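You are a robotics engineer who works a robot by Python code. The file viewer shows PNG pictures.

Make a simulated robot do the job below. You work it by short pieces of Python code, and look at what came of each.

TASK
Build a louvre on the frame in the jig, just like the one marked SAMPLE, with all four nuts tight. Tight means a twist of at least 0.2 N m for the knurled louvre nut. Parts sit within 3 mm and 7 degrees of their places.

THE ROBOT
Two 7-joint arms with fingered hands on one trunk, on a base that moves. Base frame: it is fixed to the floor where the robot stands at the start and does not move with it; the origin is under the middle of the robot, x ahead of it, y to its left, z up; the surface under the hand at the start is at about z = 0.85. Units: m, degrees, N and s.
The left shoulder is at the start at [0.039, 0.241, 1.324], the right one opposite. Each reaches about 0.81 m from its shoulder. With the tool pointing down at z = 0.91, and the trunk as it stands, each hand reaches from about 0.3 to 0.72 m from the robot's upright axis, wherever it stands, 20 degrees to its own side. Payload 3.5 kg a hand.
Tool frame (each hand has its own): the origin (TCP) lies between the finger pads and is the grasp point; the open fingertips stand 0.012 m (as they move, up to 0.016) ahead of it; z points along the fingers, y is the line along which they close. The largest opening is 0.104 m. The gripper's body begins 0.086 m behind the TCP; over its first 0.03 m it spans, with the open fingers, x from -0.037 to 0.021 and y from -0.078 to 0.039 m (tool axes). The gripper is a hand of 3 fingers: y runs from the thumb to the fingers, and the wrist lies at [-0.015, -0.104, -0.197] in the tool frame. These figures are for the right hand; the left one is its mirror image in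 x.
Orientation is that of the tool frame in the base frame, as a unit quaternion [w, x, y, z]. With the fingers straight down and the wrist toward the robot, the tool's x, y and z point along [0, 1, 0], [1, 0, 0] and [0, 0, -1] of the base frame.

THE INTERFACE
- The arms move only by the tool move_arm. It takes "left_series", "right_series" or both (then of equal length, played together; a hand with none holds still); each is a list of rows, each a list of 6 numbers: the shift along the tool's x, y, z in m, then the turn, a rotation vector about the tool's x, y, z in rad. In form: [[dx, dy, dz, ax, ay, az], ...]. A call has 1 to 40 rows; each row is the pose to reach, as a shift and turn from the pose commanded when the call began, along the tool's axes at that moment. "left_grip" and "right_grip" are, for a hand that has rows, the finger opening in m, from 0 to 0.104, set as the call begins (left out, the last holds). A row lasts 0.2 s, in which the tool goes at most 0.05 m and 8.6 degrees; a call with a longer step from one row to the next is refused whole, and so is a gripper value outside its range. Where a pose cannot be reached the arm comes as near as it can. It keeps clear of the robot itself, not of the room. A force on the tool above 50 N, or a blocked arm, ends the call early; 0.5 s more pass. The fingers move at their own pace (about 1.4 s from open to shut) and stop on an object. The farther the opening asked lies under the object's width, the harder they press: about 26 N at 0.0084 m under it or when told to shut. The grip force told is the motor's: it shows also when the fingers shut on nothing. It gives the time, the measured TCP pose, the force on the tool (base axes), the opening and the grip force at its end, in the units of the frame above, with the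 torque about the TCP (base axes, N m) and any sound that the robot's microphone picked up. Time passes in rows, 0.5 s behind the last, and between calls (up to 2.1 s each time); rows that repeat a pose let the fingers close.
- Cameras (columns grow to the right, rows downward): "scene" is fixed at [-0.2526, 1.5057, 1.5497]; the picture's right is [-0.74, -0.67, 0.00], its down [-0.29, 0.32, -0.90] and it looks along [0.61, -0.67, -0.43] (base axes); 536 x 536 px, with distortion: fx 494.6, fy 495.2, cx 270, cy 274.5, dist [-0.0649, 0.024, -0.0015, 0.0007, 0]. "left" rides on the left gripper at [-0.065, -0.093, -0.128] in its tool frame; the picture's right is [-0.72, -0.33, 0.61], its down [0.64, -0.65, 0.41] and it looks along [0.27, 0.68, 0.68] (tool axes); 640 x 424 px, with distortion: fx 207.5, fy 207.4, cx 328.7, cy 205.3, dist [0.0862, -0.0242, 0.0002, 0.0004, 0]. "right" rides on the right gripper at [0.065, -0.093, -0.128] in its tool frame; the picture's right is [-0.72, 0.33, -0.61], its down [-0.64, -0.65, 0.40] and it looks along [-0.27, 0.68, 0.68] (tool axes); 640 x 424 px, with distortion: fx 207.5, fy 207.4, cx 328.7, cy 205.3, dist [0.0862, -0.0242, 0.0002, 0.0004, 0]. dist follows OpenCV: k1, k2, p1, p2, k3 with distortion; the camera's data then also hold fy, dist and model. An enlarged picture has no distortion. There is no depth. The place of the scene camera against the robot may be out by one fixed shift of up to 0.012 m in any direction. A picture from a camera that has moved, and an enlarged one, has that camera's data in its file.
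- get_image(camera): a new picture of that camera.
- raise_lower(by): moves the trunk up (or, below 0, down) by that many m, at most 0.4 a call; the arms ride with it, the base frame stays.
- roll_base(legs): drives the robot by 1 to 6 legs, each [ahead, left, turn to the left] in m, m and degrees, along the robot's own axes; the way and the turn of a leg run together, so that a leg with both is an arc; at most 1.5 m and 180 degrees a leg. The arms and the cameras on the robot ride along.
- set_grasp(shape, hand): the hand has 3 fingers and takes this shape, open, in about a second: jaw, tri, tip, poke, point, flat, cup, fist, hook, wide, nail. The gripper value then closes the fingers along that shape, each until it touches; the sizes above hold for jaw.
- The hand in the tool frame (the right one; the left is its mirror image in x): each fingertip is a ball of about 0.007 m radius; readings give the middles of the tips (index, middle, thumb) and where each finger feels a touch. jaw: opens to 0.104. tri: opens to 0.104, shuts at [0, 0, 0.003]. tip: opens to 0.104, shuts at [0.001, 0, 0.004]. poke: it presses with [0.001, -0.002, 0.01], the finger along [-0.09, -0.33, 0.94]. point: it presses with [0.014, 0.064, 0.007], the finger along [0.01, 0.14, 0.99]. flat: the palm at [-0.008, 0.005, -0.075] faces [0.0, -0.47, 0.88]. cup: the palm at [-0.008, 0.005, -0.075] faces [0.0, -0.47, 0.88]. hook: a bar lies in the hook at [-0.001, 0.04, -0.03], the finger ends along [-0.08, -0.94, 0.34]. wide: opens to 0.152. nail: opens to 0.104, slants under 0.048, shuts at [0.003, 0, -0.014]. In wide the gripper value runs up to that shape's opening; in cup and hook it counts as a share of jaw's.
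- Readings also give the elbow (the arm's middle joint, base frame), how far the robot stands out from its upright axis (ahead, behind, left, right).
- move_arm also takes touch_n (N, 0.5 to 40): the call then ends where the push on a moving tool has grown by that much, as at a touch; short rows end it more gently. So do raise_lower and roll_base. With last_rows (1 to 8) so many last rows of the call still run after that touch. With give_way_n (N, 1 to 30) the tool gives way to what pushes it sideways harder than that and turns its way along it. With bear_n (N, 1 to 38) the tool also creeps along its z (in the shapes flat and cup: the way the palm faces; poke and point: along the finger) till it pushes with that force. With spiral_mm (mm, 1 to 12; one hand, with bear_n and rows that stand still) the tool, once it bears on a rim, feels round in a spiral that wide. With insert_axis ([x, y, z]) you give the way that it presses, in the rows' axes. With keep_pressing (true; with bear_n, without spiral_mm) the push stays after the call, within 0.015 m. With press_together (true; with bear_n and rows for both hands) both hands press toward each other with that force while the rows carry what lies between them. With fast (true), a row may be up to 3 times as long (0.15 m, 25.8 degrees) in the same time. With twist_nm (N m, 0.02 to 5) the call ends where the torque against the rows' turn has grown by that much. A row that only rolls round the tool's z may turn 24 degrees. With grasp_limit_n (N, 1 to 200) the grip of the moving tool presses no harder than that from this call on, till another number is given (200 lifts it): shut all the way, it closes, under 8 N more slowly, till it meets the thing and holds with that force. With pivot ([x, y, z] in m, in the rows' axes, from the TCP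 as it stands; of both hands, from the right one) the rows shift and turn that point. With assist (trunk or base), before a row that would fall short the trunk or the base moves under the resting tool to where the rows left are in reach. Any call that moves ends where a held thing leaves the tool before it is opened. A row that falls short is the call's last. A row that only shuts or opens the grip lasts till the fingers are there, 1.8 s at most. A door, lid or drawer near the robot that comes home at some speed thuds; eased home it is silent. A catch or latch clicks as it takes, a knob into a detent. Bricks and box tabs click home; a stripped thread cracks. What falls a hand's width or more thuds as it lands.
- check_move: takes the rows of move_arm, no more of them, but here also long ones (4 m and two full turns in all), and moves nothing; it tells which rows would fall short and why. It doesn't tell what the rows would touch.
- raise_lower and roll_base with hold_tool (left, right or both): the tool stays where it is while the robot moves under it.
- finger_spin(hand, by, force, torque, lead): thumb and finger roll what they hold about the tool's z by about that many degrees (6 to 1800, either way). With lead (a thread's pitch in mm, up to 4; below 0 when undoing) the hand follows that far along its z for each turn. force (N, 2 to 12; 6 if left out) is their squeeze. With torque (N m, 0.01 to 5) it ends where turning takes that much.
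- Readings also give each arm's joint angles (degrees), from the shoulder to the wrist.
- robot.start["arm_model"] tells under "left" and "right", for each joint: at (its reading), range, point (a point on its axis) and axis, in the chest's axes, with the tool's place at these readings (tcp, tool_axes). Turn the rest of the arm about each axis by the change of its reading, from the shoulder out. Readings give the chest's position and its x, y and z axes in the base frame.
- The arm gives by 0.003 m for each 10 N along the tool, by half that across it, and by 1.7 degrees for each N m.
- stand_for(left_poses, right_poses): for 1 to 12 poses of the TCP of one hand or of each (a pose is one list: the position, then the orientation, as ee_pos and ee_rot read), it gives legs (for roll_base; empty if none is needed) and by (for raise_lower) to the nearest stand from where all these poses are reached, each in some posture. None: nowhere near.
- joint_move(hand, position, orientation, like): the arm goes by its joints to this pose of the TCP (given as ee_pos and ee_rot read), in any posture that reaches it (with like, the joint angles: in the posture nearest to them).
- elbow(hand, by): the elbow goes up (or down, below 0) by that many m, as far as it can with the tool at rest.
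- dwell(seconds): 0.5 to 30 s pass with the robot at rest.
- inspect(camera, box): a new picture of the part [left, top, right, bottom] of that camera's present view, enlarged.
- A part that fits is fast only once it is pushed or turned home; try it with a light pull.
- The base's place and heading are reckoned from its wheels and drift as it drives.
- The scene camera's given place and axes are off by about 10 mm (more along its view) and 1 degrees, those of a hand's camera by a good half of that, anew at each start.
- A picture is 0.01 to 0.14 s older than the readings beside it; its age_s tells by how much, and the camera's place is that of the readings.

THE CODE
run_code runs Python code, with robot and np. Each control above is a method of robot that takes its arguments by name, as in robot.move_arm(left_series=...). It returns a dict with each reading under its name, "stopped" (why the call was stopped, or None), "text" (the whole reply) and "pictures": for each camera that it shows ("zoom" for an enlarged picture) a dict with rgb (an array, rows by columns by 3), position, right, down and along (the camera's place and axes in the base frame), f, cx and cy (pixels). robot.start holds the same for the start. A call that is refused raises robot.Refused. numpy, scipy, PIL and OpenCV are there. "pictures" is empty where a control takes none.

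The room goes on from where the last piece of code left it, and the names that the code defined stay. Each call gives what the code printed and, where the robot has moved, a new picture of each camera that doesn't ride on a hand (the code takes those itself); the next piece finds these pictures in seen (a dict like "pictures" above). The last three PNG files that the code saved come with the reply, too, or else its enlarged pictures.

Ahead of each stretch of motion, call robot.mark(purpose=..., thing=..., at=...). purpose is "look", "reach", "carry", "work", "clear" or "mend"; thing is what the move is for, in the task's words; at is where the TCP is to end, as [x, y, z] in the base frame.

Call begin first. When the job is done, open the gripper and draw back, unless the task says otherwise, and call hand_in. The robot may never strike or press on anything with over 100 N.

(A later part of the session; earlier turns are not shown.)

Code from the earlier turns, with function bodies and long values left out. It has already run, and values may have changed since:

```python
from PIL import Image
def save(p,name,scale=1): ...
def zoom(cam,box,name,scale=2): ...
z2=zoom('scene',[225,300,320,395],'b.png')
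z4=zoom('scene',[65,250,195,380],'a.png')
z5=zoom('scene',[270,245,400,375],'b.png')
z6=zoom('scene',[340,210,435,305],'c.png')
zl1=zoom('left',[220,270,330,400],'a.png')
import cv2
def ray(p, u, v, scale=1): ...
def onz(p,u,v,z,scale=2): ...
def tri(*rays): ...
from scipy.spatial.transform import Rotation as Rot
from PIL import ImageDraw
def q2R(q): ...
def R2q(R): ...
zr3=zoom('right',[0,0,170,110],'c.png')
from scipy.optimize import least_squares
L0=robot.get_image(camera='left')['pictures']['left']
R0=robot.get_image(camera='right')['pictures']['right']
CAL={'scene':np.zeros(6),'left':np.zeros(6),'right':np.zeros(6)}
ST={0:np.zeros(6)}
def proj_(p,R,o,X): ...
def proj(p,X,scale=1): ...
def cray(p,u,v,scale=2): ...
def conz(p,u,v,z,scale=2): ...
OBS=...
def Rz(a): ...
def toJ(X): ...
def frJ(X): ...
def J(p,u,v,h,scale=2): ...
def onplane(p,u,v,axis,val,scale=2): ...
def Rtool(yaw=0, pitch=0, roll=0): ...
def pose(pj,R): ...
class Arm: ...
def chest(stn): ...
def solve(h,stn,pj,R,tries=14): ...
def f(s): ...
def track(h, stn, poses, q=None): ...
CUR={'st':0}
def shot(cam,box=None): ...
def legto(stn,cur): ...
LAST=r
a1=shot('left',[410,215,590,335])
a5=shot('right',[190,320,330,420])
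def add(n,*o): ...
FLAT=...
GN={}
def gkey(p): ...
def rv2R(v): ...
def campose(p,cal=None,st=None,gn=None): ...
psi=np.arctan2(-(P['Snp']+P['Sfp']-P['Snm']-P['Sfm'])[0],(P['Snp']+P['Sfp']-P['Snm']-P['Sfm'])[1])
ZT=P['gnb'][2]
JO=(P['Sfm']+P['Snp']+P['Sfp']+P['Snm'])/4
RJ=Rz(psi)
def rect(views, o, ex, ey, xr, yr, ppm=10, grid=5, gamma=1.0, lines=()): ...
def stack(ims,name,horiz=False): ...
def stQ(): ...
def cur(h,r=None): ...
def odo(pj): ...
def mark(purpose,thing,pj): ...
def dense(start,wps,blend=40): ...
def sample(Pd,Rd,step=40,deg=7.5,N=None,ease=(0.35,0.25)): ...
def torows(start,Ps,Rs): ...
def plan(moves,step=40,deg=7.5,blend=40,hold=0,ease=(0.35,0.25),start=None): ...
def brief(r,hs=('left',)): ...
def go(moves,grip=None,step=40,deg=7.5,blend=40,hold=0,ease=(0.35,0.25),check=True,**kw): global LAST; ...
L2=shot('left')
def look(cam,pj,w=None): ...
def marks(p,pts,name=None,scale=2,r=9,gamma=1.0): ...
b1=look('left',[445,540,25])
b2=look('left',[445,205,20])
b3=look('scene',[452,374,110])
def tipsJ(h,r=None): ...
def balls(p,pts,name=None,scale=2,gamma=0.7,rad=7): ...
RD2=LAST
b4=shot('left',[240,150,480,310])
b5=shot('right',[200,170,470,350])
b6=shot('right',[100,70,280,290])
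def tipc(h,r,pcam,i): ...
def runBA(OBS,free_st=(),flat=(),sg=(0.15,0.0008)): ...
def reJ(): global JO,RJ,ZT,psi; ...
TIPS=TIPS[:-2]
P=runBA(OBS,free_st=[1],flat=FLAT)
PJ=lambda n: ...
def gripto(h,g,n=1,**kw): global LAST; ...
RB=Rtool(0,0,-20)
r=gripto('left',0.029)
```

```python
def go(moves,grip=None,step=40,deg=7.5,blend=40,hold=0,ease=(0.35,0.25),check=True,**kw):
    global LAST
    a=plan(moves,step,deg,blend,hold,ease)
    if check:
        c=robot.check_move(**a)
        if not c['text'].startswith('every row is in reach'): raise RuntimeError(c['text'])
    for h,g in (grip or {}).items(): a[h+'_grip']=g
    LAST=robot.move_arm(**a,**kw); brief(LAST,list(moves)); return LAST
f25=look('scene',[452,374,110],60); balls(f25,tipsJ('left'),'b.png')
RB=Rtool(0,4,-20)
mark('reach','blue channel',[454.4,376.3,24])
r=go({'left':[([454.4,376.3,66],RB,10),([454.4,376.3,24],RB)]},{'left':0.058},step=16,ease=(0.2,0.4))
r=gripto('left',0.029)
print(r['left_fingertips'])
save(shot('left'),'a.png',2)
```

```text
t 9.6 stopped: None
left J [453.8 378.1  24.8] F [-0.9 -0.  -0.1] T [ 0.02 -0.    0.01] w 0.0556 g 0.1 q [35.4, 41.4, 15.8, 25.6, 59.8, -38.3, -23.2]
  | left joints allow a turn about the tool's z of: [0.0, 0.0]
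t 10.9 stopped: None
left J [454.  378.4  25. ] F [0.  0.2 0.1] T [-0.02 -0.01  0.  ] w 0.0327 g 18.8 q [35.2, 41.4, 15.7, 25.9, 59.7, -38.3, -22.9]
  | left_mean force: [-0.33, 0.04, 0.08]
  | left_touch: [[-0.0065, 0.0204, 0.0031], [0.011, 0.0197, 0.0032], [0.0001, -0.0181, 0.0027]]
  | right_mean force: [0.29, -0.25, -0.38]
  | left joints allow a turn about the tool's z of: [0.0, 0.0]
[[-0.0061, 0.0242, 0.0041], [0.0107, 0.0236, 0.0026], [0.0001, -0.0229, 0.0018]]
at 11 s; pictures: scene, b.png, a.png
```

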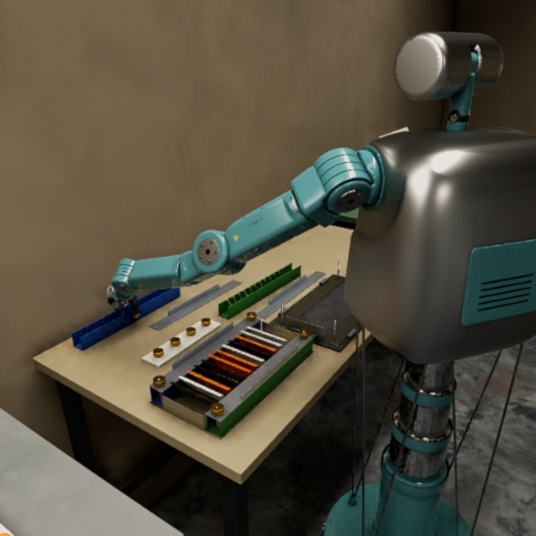

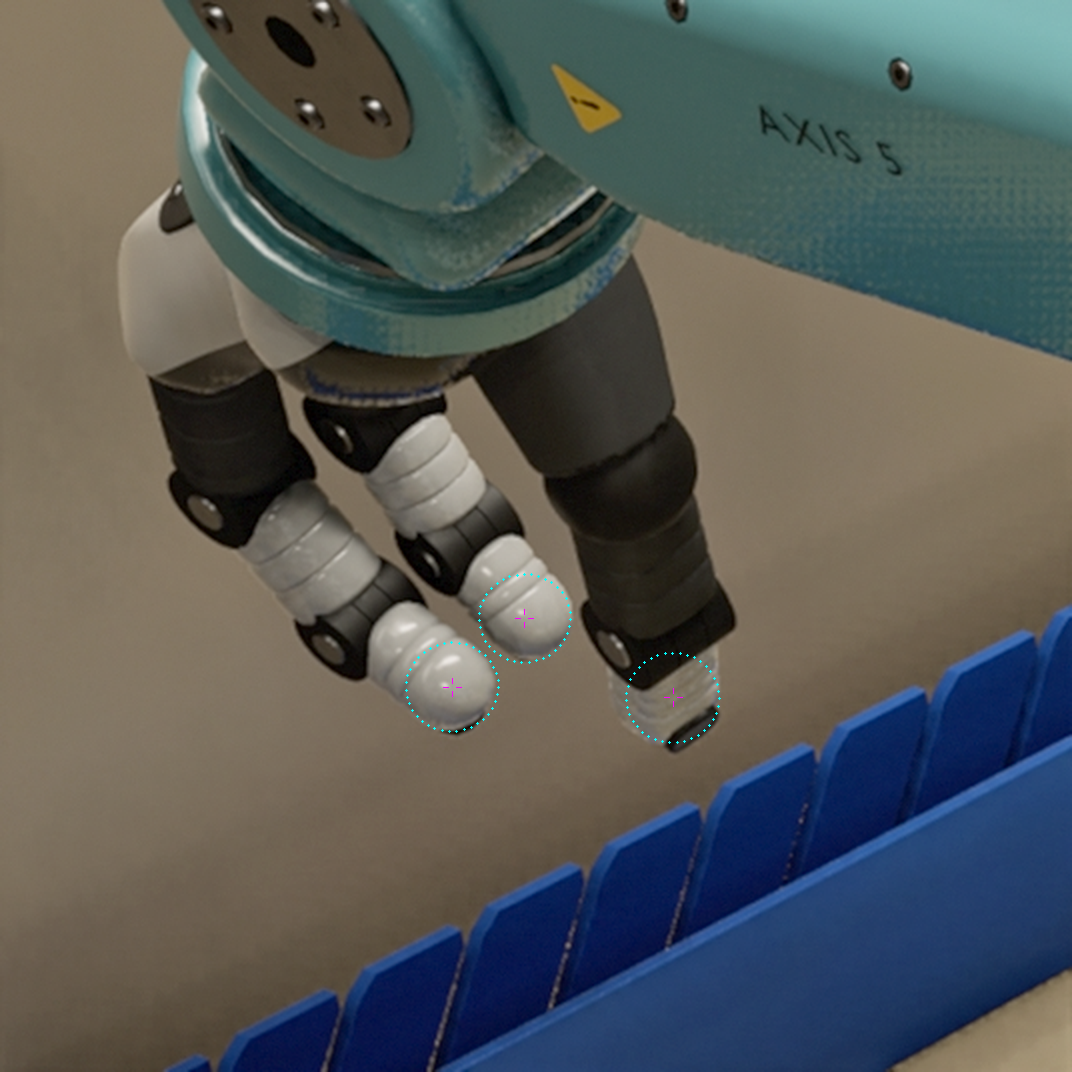

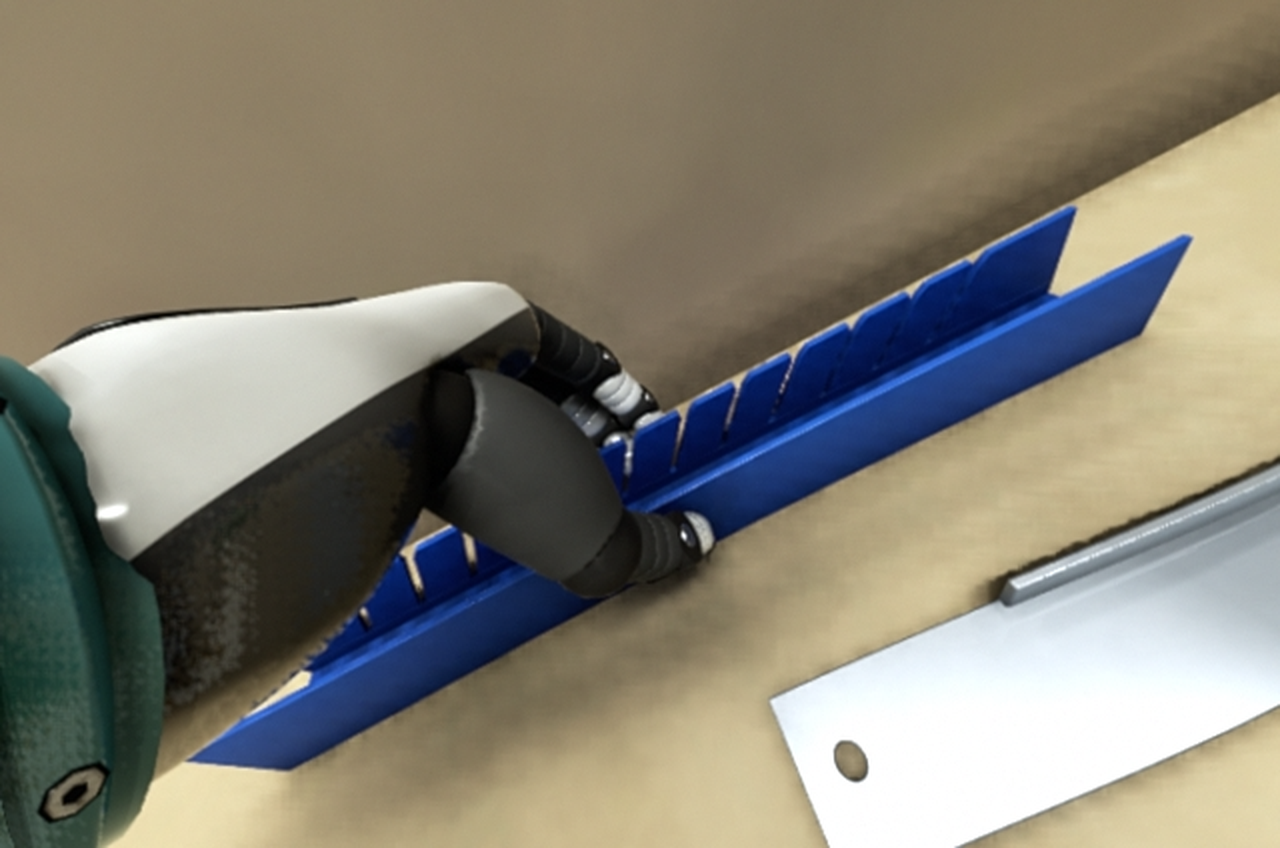

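```python
def mystn(r=None):
    r=r or LAST; x,y,hd=r['robot x, y, heading']; Q,t=stQ(); b=toJ(Q@[x,y,0]+t)*1000
    return b[0],b[1],hd+np.degrees(ST[CUR['st']][2]-psi)
def virt(stn,pj,R):
    u,v,hd=mystn(); A=Rz(np.radians(hd-stn[2])); p=A@(np.array(pj,float)-[stn[0],stn[1],0])+[u,v,-(stn[3]*1000 if len(stn)>3 else 0)]
    return p,A@R
def vcheck(h,stn,seq,verbose=False):
    Ps,Rs=zip(*[virt(stn,pj,R) for pj,R in seq]); c=robot.check_move(**{h+'_series':torows(cur(h),Ps,Rs)})
    t=c['text'].split('\n')[0]; return t
print(mystn())
def seqA(roll,pit=0):
    return [([300,300,130],RB),([60,100,125],RB),([-80,2,105],RB),([-80,2,33],RB),([-80,2,110],RB),([231,42,110],Rtool(-3,pit,roll)),([231,42,24],Rtool(-3,pit,roll)),([231,42,125],Rtool(-3,pit,roll)),([180,30,125],Rtool(-60,pit,roll)),([120,15,125],Rtool(-120,pit,roll)),([80,0,105],Rtool(-180,pit,roll)),([80,0,33],Rtool(-180,pit,roll))]
for stn in [mystn(),(-400,260,-60),(-380,260,-45),(-400,200,-45),(-360,300,-50),(-390,170,-60),(-370,120,-20)]:
    print(np.round(stn),vcheck('left',stn,seqA(0))[:330])
```

```text
(np.float64(-327.78835863309644), np.float64(167.75972802119347), np.float64(-37.4625810218633))
[-328.  168.  -37.] left hand would fall short: row 3, 4, 5, 6 (row 3: the arm would meet the robot's body; short by 0.091 m and 0.0 degrees; another posture of the arm reaches the last pose; with assist the robot looks for a place from which the rows are in reach)
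[-400  260  -60] every row is in reach
[-380  260  -45] left hand would fall short: row 12 (row 12: the arm is stretched; short by 0.069 m and 3.0 degrees; the last pose is in reach with the trunk moved by -0.15 m; with assist the robot looks for a place from which the rows are in reach)
[-400  200  -45] left hand would fall short: row 12 (row 12: the arm is stretched; short by 0.003 m and 0.0 degrees; the last pose is in reach with the trunk moved by -0.1 m; with assist the robot looks for a place from which the rows are in reach)
[-360  300  -50] left hand would fall short: row 12 (row 12: the arm is stretched; short by 0.071 m and 0.0 degrees; the last pose is in reach with the trunk moved by -0.15 m; with assist the robot looks for a place from which the rows are in reach)
[-390  170  -60] left hand would fall short: row 2, 3, 4 (row 2: joint 4 at its end (1 is at the shoulder); short by 0.051 m and 0.0 degrees; another posture of the arm reaches the last pose; with assist the robot looks for a place from which the rows are in reach)
[-370  120  -20] left hand would fall short: row 3, 4, 5, 11, 12 (row 3: the arm would meet the robot's body; short by 0.041 m and 0.0 degrees; the last pose is in reach with the trunk moved by -0.15 m; with assist the robot looks for a place from which the rows are in reach)
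at 11 s; pictures: scene
```

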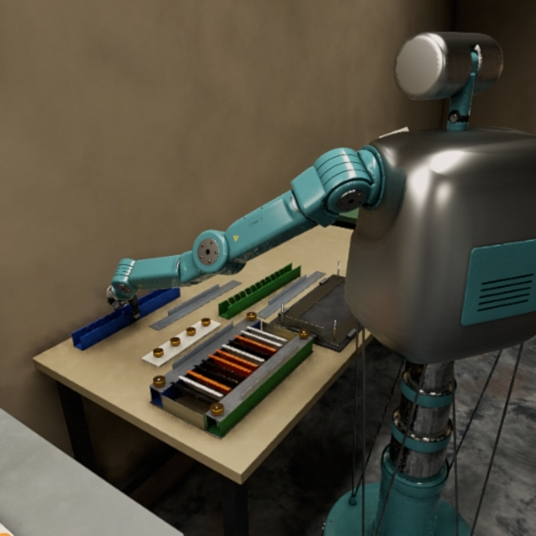

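```python
import re
def short(t): 
    if t.startswith('every'): return 'ok'
    m=re.search(r'short: row ([\d, ]+)\(row \d+: ([^;]*);.*?short by ([\d.]+)',t); return m.group(1).replace(' ','')+':'+m.group(2)[8:16]+m.group(3)[2:] if m else t[:60]
for roll in (0,15):
  for hd in (-50,-60):
    print('roll',roll,'hd',hd)
    for u in (-380,-410,-440):
        print('  ',u,[short(vcheck('left',(u,v,hd),seqA(roll))) for v in (200,230,260,290)])
Image.new('RGB',(8,8)).save('a.png')
```

```text
roll 0 hd -50
   -380 ['ok', 'ok', '12:is stret024', '11,12:is stret004']
   -410 ['ok', '12:is stret021', '12:is stret072', '11,12:is stret017']
   -440 ['12:is stret026', '11,12:is stret003', '11,12:is stret018', '11,12:is stret029']
roll 0 hd -60
   -380 ['2,3:at its e044', 'ok', 'ok', 'ok']
   -410 ['ok', 'ok', 'ok', '12:is stret027']
   -440 ['ok', 'ok', '12:is stret03', '11,12:is stret005']
roll 15 hd -50
   -380 ['ok', 'ok', 'ok', 'ok']
   -410 ['ok', 'ok', 'ok', '12:is stret035']
   -440 ['ok', 'ok', '12:is stret044', '7,8,11,12:is stret043']
roll 15 hd -60
   -380 ['2,3:at its e044', 'ok', 'ok', 'ok']
   -410 ['ok', 'ok', 'ok', 'ok']
   -440 ['ok', 'ok', 'ok', 'ok']
at 11 s; pictures: scene, a.png
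```

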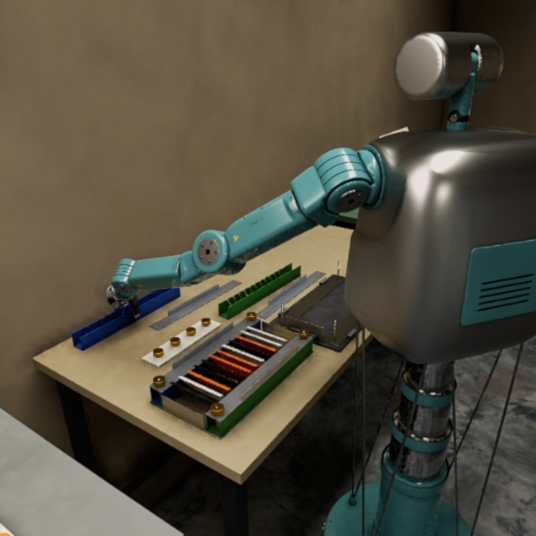

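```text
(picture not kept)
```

```python
STA=(-400,235,-56)
pv,Rv=virt(STA,[-80,2,125],RB); print(pv)
mark('carry','blue channel',[-80,2,33])
r=go({'left':[([452,376,95],RB,35),([330,280,130],RB,80),(pv,Rv)]},step=40,ease=(0.2,0.25))
assert r['left_grip_force']>10
leg=legto(STA,LAST['robot x, y, heading']); print(leg)
LAST=robot.roll_base(legs=[leg]); CUR['st']=2; ST[2]=ST[1].copy(); brief(LAST,['left','right']); print(mystn())
L3=shot('left'); R3=shot('right'); save(L3,'a.png',2); save(R3,'b.png',2)
```

```text
[ 49.6851  48.5843 125.    ]
t 14.8 stopped: None
left J [ 48.5  48.7 127.7] F [ 0.3  0.4 -2.7] T [ 0.    0.01 -0.01] w 0.033 g 12.6 q [0.6, 3.5, -37.8, 127.4, -41.8, -102.0, 83.1]
  | left_touch: [[-0.0059, 0.0195, 0.0044], [0.011, 0.019, 0.0031], [-0.0005, -0.0195, 0.0035]]
  | left joints allow a turn about the tool's z of: [360.0, -10.0]
target [0.0436 0.622 ] -46.3374189781367
[-0.09894745423946506, -0.0064410880297350375, -18.5374189781367]
t 16.5 stopped: None
left J [-81.1   1.4 126. ] F [ 0.2 -0.  -2.2] T [-0.02 -0.01 -0.02] w 0.033 g 12.7 q [0.6, 3.5, -37.8, 127.3, -41.8, -101.9, 83.1]
right J [-376.  -260.2  207. ] F [-0.1 -0.8  0.3] T [-0.01  0.02  0.02] w 0.1037 g 0.0 q [22.2, 39.7, -17.9, 130.8, 29.2, -96.7, 36.9]
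  | left_touch: [[-0.0058, 0.0193, 0.0034], [0.0106, 0.0193, 0.0034], [-0.0002, -0.0191, 0.0024]]
(np.float64(-404.3646808848777), np.float64(233.9517733921542), np.float64(-56.0625810218633))
at 17 s; pictures: scene, a.png, b.png
```

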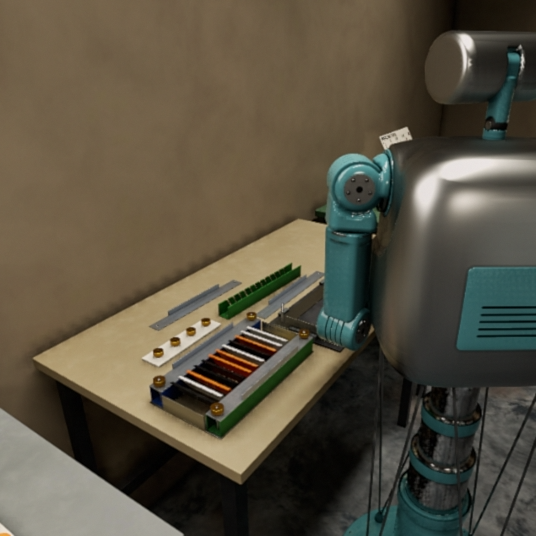

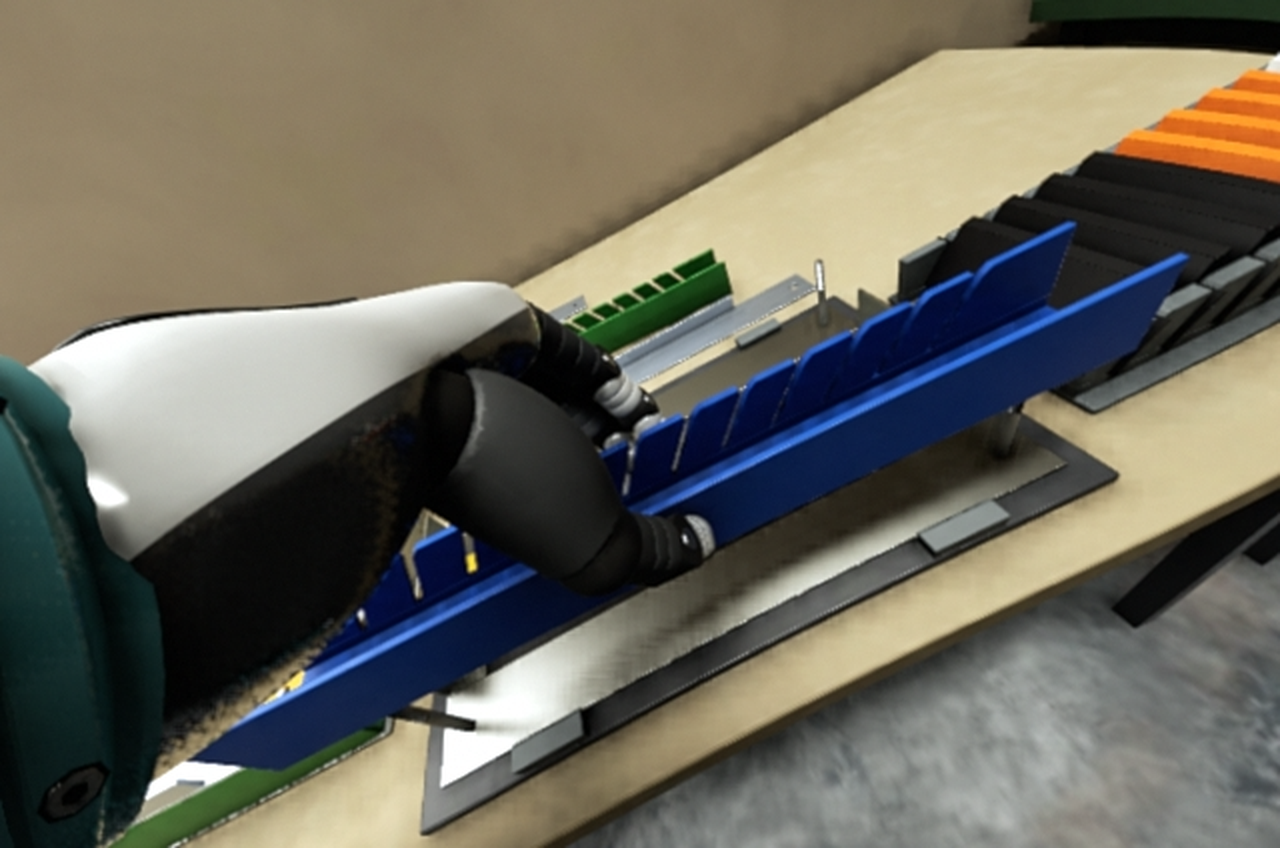

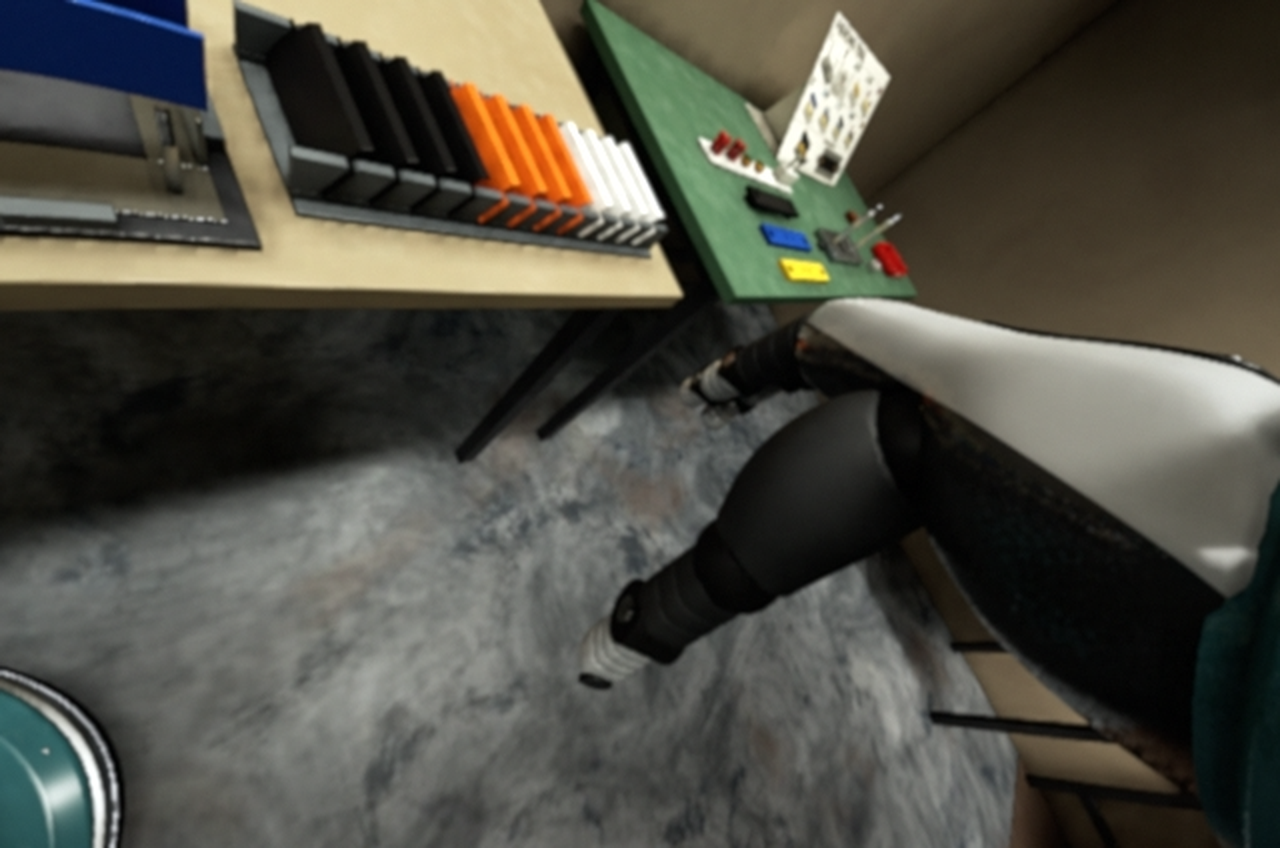

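```python
c1=shot('left',[470,100,640,250]); marks(c1,[],'a.png',gamma=0.7)
c2=shot('left',[80,320,260,424]); marks(c2,[],'b.png',gamma=0.7)
c3=shot('right',[20,0,200,130]); marks(c3,[],'c.png',gamma=0.6)
c4=shot('left',[330,110,450,190])
```

```text
at 17 s; pictures: a.png, b.png, c.png
```

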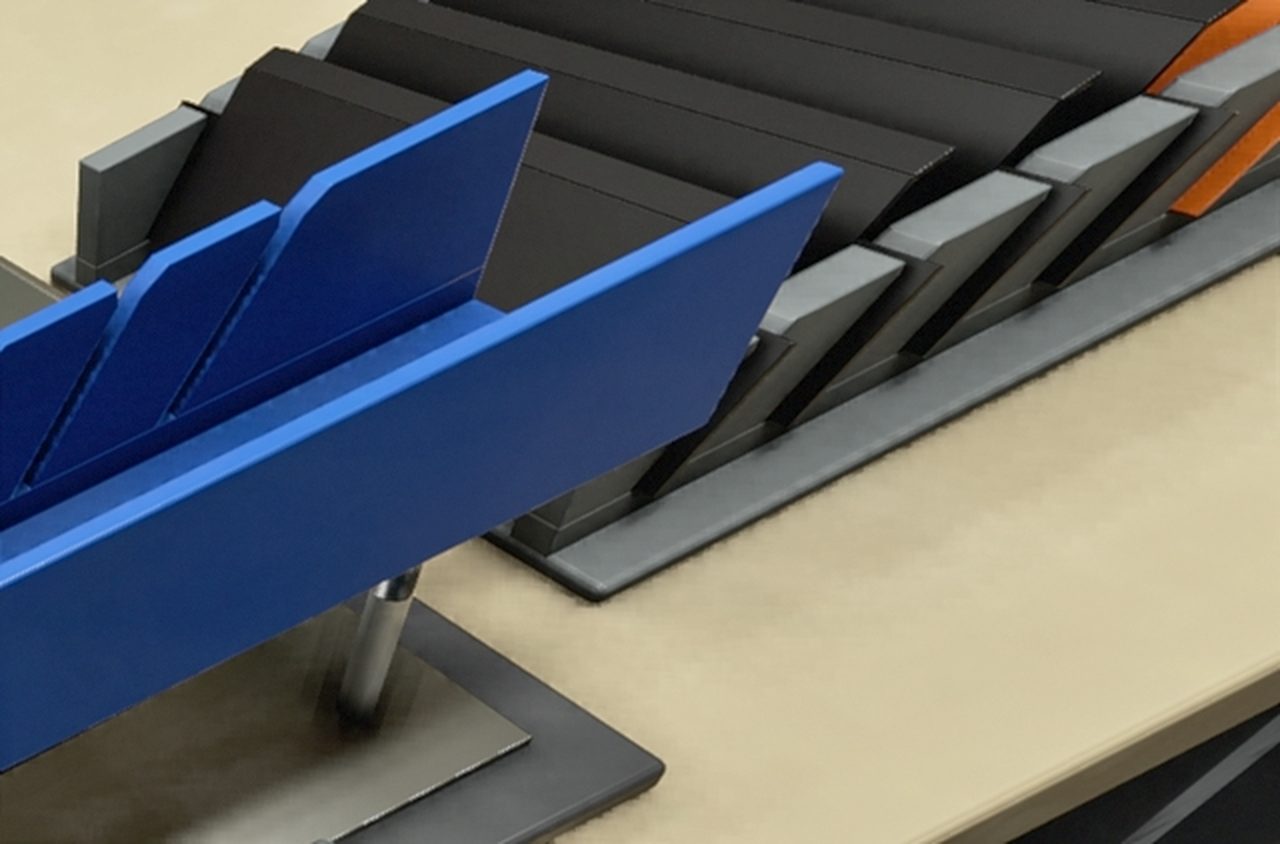

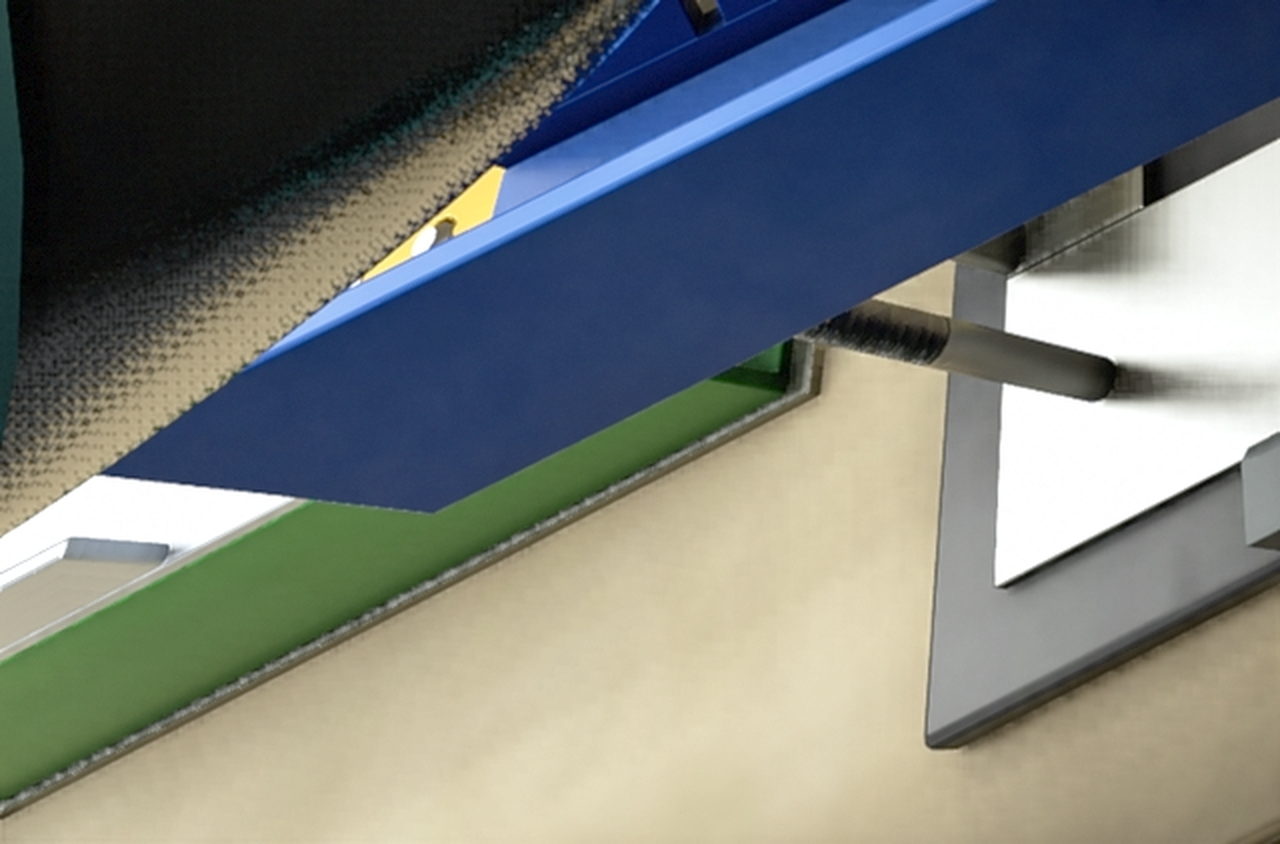

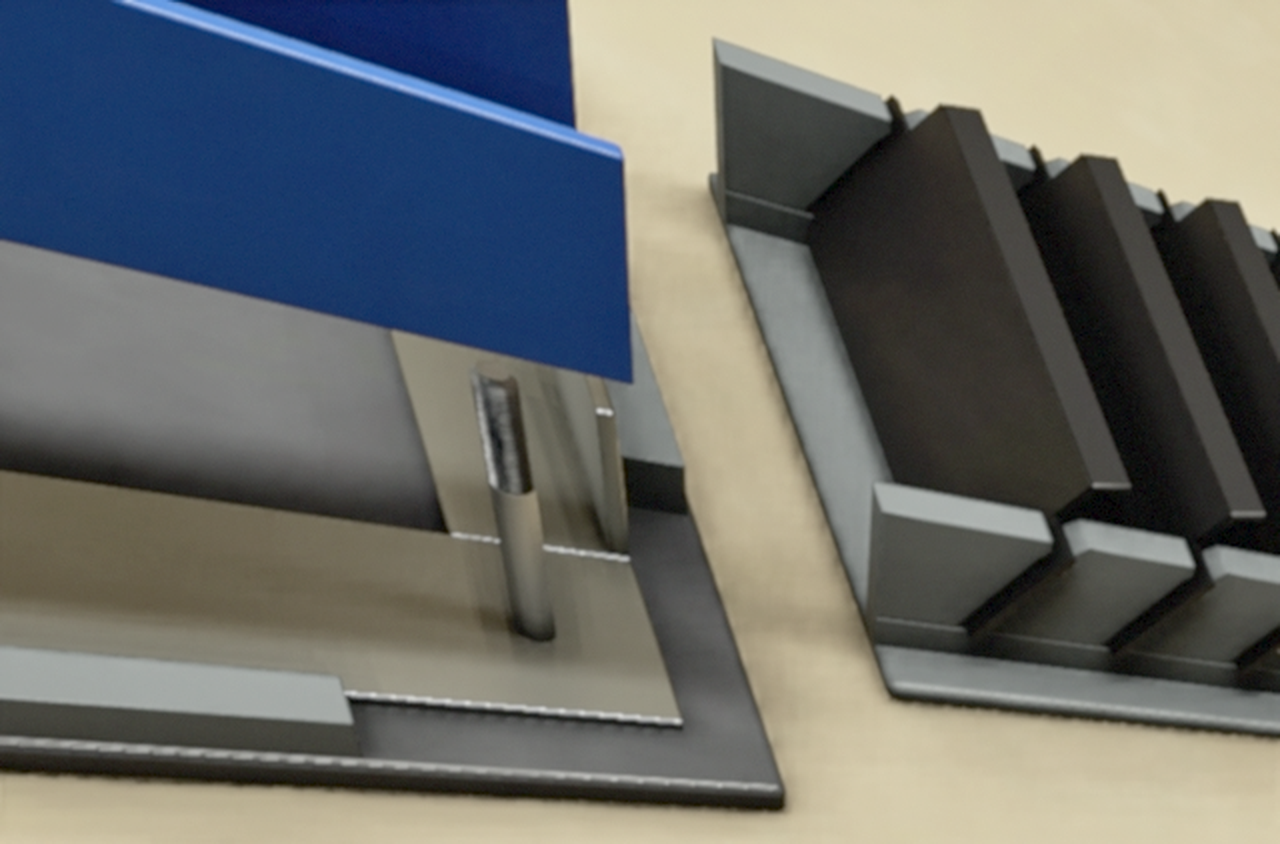

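```python
marks(c4,[],'a.png',gamma=0.7)
```

```text
at 17 s; pictures: a.png
```

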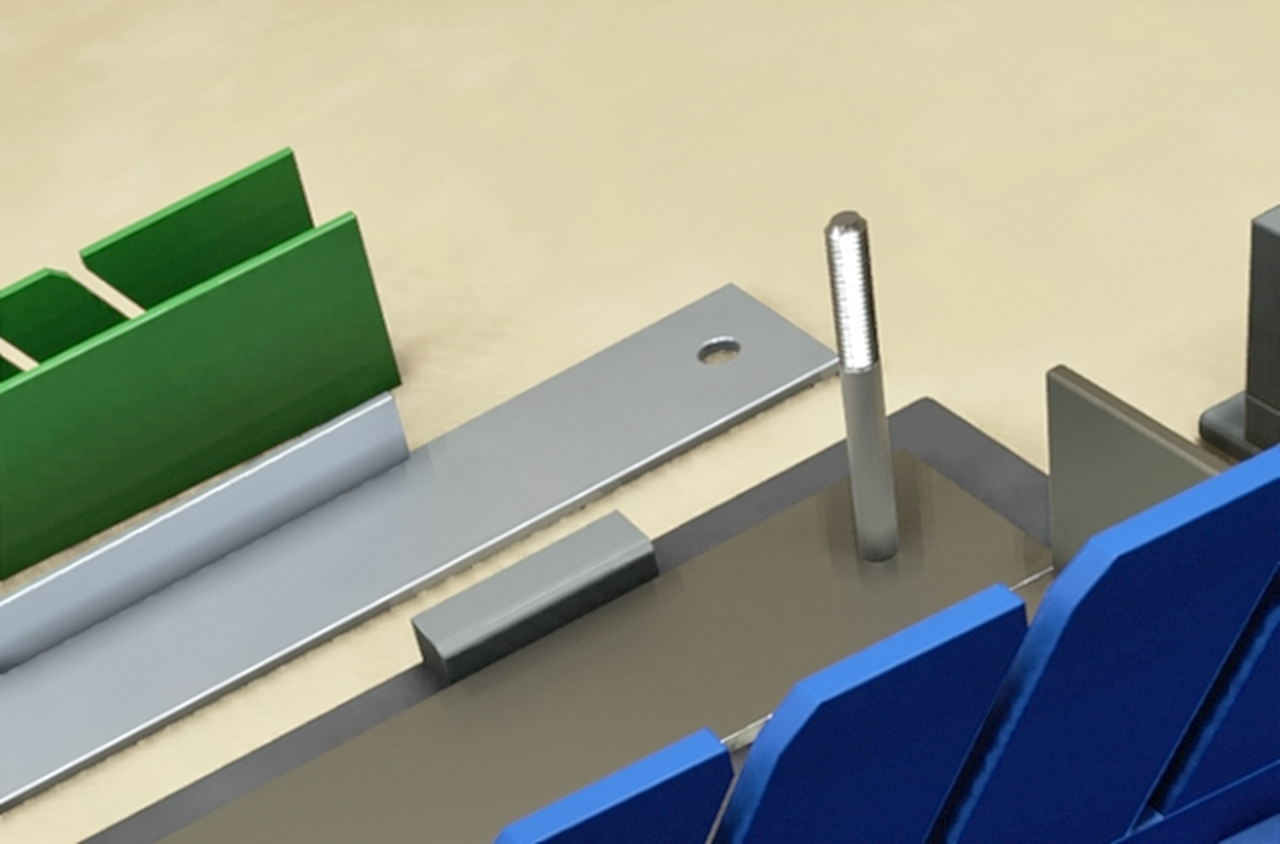

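```python
add('Fnm',(c1,531,739),(c3,683,723)); add('Fnp',(c2,995,585)); add('Snm',(c3,494,371)); add('Sfm',(c4,846,218)); add('c1h',(c4,719,350)); add('c1fm',(c4,732,284))
add('gnt',(c4,355,215)); add('gft',(c4,287,148)); add('gnb',(c4,402,383)); add('Ffm',(c4,906,449)); add('Tfm',(L3,941,50))
add('Bnm',(c3,534,630),(a5,690,385),(b6,416,625)); add('Bnp',(c2,1098,379),(zl1,857,581),(z5,527,777)); add('Bfm',(c4,879,551),(zr3,678,545),(b6,485,221)); add('Bfp',(a1,591,474),(z2,645,254))
add('O1f',(L3,1133,131)); add('O2f',(L3,1176,108)); add('O1n',(R3,519,187))
FLAT[4]=('Fnm','Fnp','Ffp','Ffm','Bnm','Bnp','Bfm','Bfp')
P=runBA(OBS,free_st=[1,2],flat=FLAT); print(ST); reJ()
print('; '.join(n+str(np.round(PJ(n),1)) for n in ['Snm','Sfm','Snp','Sfp','Bnm','Bfm','Bnp','Bfp','Fnm','Fnp','gnt','gft'])); print(cur('left')[0])
def fitpose(pts,lines,t0,R0_=np.eye(3),prior=None):
    # part pose in J (mm); pts: (view,u,v,X); lines: (view,u,v,A,B)
    def T(x,X): return frJ((np.atleast_2d(X)@(rv2R(x[:3]/200)@R0_).T+t0+x[3:])/1000)
    def res(x):
        o=[]
        for p,u,v,X in pts: o+=list(proj(p,T(x,X),2)[0]-[u,v])
        for p,u,v,A,B in lines:
            Rc,oc=campose(p); a,b=T(x,[A,B]); n=np.cross(a-oc,b-oc); n/=np.linalg.norm(n); d=cray(p,u,v)[1]
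            o.append((n@d)*2*p['f']/(d@Rc[:,2])/np.linalg.norm((n@Rc)[:2]))
        if prior is not None: o+=list(x/np.array(prior))
        return np.array(o)
    r=least_squares(res,np.zeros(6),loss='soft_l1',f_scale=2); print('res',np.round(r.fun,1))
    return np.array(t0)+r.x[3:],rv2R(r.x[:3]/200)@R0_
W_,L_,H_,T_=18.75,181.65,38.8,2.7
pts=[(c1,843,172,[-W_,-L_,H_]),(c1,529,68,[W_,-L_,H_]),(c1,549,76,[W_-T_,-L_,H_]),(c1,474,298,[W_-T_,-L_,2.5]),(c1,704,428,[-W_,-L_,0]),(c2,435,513,[-W_,L_,0]),(c2,502,167,[W_-T_,L_,2.5]),(c3,622,158,[-W_,-L_,H_]),(c3,632,382,[-W_,-L_,0])]
lines=[(c2,1279,98,[-W_,-L_,0],[-W_,L_,0]),(c1,0,773,[-W_,-L_,0],[-W_,L_,0]),(c2,104,474,[-W_,L_,0],[-W_,L_,H_]),(c2,245,372,[-W_,-L_,H_],[-W_,L_,H_]),(c3,0,240,[-W_,-L_,0],[-W_,L_,0])]
tb,Rb=fitpose(pts,lines,np.array([-80,0,100.])); print(tb,np.degrees(Rot.from_matrix(Rb).as_rotvec()))
print(tb+Rb@[-0.4,168,0],tb+Rb@[-0.4,-168,0])
```

```text
rms 0.8023190453442136 max 3.551362595038654 tips [ 0.2 -0.  -0.5 -0.4  0.4 -0.1 -0.4  0.6  0.9 -0.6 -0.2  1.   0.5  0.5 -0.8  0.1  0.5  0.4 -1.  -0.1]
c1fm [-0.8  0.8 -1.1 -0.3  1.3 -1.4  2.9 -0.1 -0.1  0.9  0.3 -0.3 -0.2  0.5]
O1f [ 0.   0.5  0.2  0.6  0.4 -1.2  3.2 -1. ]
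bnpb [-0.2  0.3  3.1  0.4 -1.  -0.7]
Bnm [ 0.1 -0.4  0.  -1.4 -0.4  3.4]
Bnp [-0.2 -0.   3.6  0.2 -1.   0.2]
scene [ 0.6333 -0.8063  0.0162] [-8.2953 -1.3921 -8.6618]
left [ 0.0842  0.0307 -0.142 ] [-0.9094  5.5248  4.073 ]
right [-0.1823  0.0578  0.1515] [-5.9564  0.5228  0.6468]
left [ 0.11 -0.07 -0.1 ] [ 0.3 -0.6 -0.3]
left [-0.    0.12 -0.07] [0.6 0.1 0.4]
left [-0.07  0.01  0.08] [-0.2  0.1  0.1]
left [ 0.03 -0.01  0.04] [-0.3 -0.  -0.5]
right [ 0.12 -0.02 -0.01] [-0.1  0.1 -0.6]
right [ 0.03  0.07 -0.11] [0.3 0.1 0.2]
right [-0.09  0.03 -0.02] [-0.2 -0.5 -0.5]
right [-0.06 -0.11  0.22] [-0.6  0.3  0.7]
{0: array([0., 0., 0., 0., 0., 0.]), 1: array([ 0.    ,  0.    , -0.0106, -0.0022,  0.004 ,  0.    ]), 2: array([ 0.    ,  0.    , -0.0156, -0.0058,  0.0047,  0.    ])}
[0.4799 0.4566 0.8508] 9.05358268739344
Snm[ -79.7 -167.9   70.3]; Sfm[  79.7 -167.8   70.6]; Snp[-80.1 167.7  70.6]; Sfp[ 80.1 168.1  70.4]; Bnm[ -79.4 -167.8    9.4]; Bfm[  80.8 -168.3    9.4]; Bnp[-79.9 167.6   9.7]; Bfp[ 79.6 168.4   9.6]; Fnm[ -99.5 -185.9    9.2]; Fnp[-99.7 184.8   9.5]; gnt[ 203.4 -138.7   38.6]; gft[ 240.2 -141.    38.9]
[-82.6297   0.1052 125.6845]
res [ 1.5  0.9 -0.5  6.1 -1.2  4.2 -0.2 -1.3  3.4 -5.7 -1.1 -1.3  3.4  0.7 -0.3  1.  -0.2  0.3 -2.3 -2.   2.1  0.2 -4. ]
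[-82.5402  -0.5441  98.5819] [ 1.2863 -0.3651 -0.5749]
[-81.2668 167.4092 102.356 ] [ -84.6136 -168.4893   94.8029]
at 17 s; pictures: none, as the robot has not moved
```

```python
from scipy.ndimage import map_coordinates, gaussian_filter1d
def fimg(p):
    if '_f' not in p: p['_f']=cv2.GaussianBlur((np.asarray(p['rgb']).astype(np.float32)/255)**0.7,(0,0),0.7)
    return p['_f']
def snap(p,Xs,Ds,w=5,thr=0.012,sig=None,sel=None):
    # Xs points on edges, Ds their directions (J mm) -> measured pixel, normal, ok
    a=proj(p,frJ(Xs/1000)); b=proj(p,frJ((Xs+Ds*0.5)/1000)); t=b-a; t/=np.linalg.norm(t,axis=1)[:,None]+1e-9; n=np.column_stack([-t[:,1],t[:,0]])
    H_i,W_i=p['rgb'].shape[:2]; R,o=campose(p)
    ok=(a[:,0]>w+4)&(a[:,0]<W_i-w-5)&(a[:,1]>w+4)&(a[:,1]<H_i-w-5)&((frJ(Xs/1000)-o)@R[:,2]>0.02)
    s=np.arange(-w-1,w+1.01,0.25); F=fimg(p); prof=np.zeros((len(a),len(s),3),np.float32)
    for k in (-2,-1,0,1,2):
        g=a[:,None,:]+k*t[:,None,:]+s[None,:,None]*n[:,None,:]
        prof+=cv2.remap(F,g[...,0].astype(np.float32),g[...,1].astype(np.float32),cv2.INTER_CUBIC)/5
    if sel is not None: prof=sel(prof)[...,None]
    G=np.linalg.norm(gaussian_filter1d(prof,1.6,axis=1,order=1),axis=2)*4
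    pk=np.zeros_like(G,bool); pk[:,4:-4]=(G[:,4:-4]>=G[:,3:-5])&(G[:,4:-4]>G[:,5:-3])&(G[:,4:-4]>thr)
    sc=np.where(pk,G*np.exp(-s**2/(2*(sig or w/1.5)**2)),0); j=sc.argmax(1); ii=np.arange(len(a)); ok&=sc[ii,j]>0; j=np.clip(j,1,len(s)-2)
    den=G[ii,j-1]-2*G[ii,j]+G[ii,j+1]; d=s[j]+0.25*np.clip(0.5*(G[ii,j-1]-G[ii,j+1])/np.where(abs(den)>1e-9,den,1),-1,1)
    return a+d[:,None]*n,n,ok
def edgefit(groups,x0,sig,ws=(8,5,3),sp=2.0,verbose=True,sel=None):
    # groups: list of (views, fn) ; fn(x,view)-> array (n,2,3) of segments in J mm
    x=np.array(x0,float); x0=x.copy(); sig=np.array(sig,float)
    for w in ws:
        M=[]
        for g in groups:
            views,fn=g[:2]
            for p in views:
                S=np.array(fn(x,p),float); ln=np.linalg.norm(S[:,1]-S[:,0],axis=1); ei=[];tt=[]
                for i,l in enumerate(ln):
                    k=int(np.clip(l/sp,3,70)); ei+=[i]*k; tt+=list((np.arange(k)+0.5)/k*(1-1.2/max(l,3))+0.6/max(l,3))
                ei=np.array(ei); tt=np.array(tt)[:,None]; X=S[ei,0]*(1-tt)+S[ei,1]*tt; D=(S[ei,1]-S[ei,0])/ln[ei][:,None]
                m,n,ok=snap(p,X,D,w,sel=g[2] if len(g)>2 else None)
                if ok.any():
                    cntE=np.bincount(ei[ok],minlength=len(S)); wt=np.minimum(1,np.sqrt(12/np.maximum(cntE[ei[ok]],1)))
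                    M.append((p,fn,ei[ok],tt[ok],m[ok],n[ok],wt))
        def raw(x):
            o=[]
            for p,fn,ei,tt,m,n,wt in M:
                S=np.array(fn(x,p),float); X=S[ei,0]*(1-tt)+S[ei,1]*tt; o.append(((proj(p,frJ(X/1000))-m)*n).sum(1))
            return np.concatenate(o)
        WT=np.concatenate([m[6] for m in M]); c=max(0.7,w/4)
        def res(x):
            e=raw(x); return np.r_[WT*np.sign(e)*c*np.sqrt(np.log1p((e/c)**2)),(x-x0)/sig]
        r=least_squares(res,x,diff_step=None,x_scale=1.0,max_nfev=25); x=r.x
    e=raw(x); sd=np.sqrt(np.diag(np.linalg.inv(r.jac.T@r.jac)))
    if verbose: print('n',len(e),'median',round(float(np.median(np.abs(e))),2),'inl',round(float((np.abs(e)<1).mean()),2),'x',np.round(x,2),'sd',np.round(sd,2))
    return x
def overlay(p,segs,scale=2,gamma=0.7,col=(255,0,255)):
    im=marks(p,[],None,scale,gamma=gamma); d=ImageDraw.Draw(im); R,o=campose(p)
    for A,B in np.array(segs,float):
        k=int(max(3,np.linalg.norm(B-A)/0.8)); X=frJ((A+(B-A)*np.linspace(0,1,k)[:,None])/1000); X=X[(X-o)@R[:,2]>0.02]
        if len(X):
            for x,y in proj(p,X,scale):
                if 0<=x<im.width and 0<=y<im.height: d.rectangle([x-.5,y-.5,x+.5,y+.5],fill=col)
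    return im
def place(x,S,R0_=np.eye(3)): return np.asarray(S,float)@(rv2R(np.radians(x[3:6]))@R0_).T+x[:3]
def chanA(d):
    W,L,H,T=d   # edges seen from the plain wall's side and from above
    S=[]
    for s in (1,-1):
        S+=[[[-W,s*60,0],[-W,s*L,0]],[[-W,s*L,0],[-W,s*L,H]],[[-W+T,s*60,H],[-W+T,s*(L-20),H]],[[-W,s*L,H],[-W+T,s*L,H]],[[W-T,s*L,10],[W-T,s*L,H]],[[W,s*152,H],[W,s*L,H]],[[W-T,s*L,2.5],[W-T-7,s*L,2.5]]]
    return np.array(S)
blue=lambda f: f[...,2]-f[...,0]
x0=np.r_[tb,np.degrees(Rot.from_matrix(Rb).as_rotvec()),454.4,376.3,0,0,0,0,W_,L_,H_,T_]
x=edgefit([([c1,c2,c3],lambda x,p: place(x[:6],chanA(x[12:])),blue),([b1,b2],lambda x,p: place(x[6:12],chanA(x[12:])),blue)],x0,[3,3,3,1,1,1,3,3,3,1,1,1,1,0.05,1,0.5])
CD=x[12:]; xb=x[:6]; print(place(xb,[[-0.4,168,0],[-0.4,-168,0]]))
stack([overlay(p,place(xb,chanA(CD))).resize((960,633)) for p in (c1,c2)],'a.png')
```

```text
n 525 median 0.28 inl 0.93 x [-82.33  -0.48  98.44   1.32  -0.42  -0.55 454.38 375.88  -0.41   0.03  -0.56   0.01  18.89 181.65  39.8    2.81] sd [0.07 0.07 0.08 0.03 0.13 0.02 0.06 0.16 0.1  0.07 0.1  0.03 0.04 0.05 0.1  0.06]
[[ -81.145   167.4743  102.3049]
 [ -84.3201 -168.4218   94.578 ]]
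at 17 s; pictures: a.png
```

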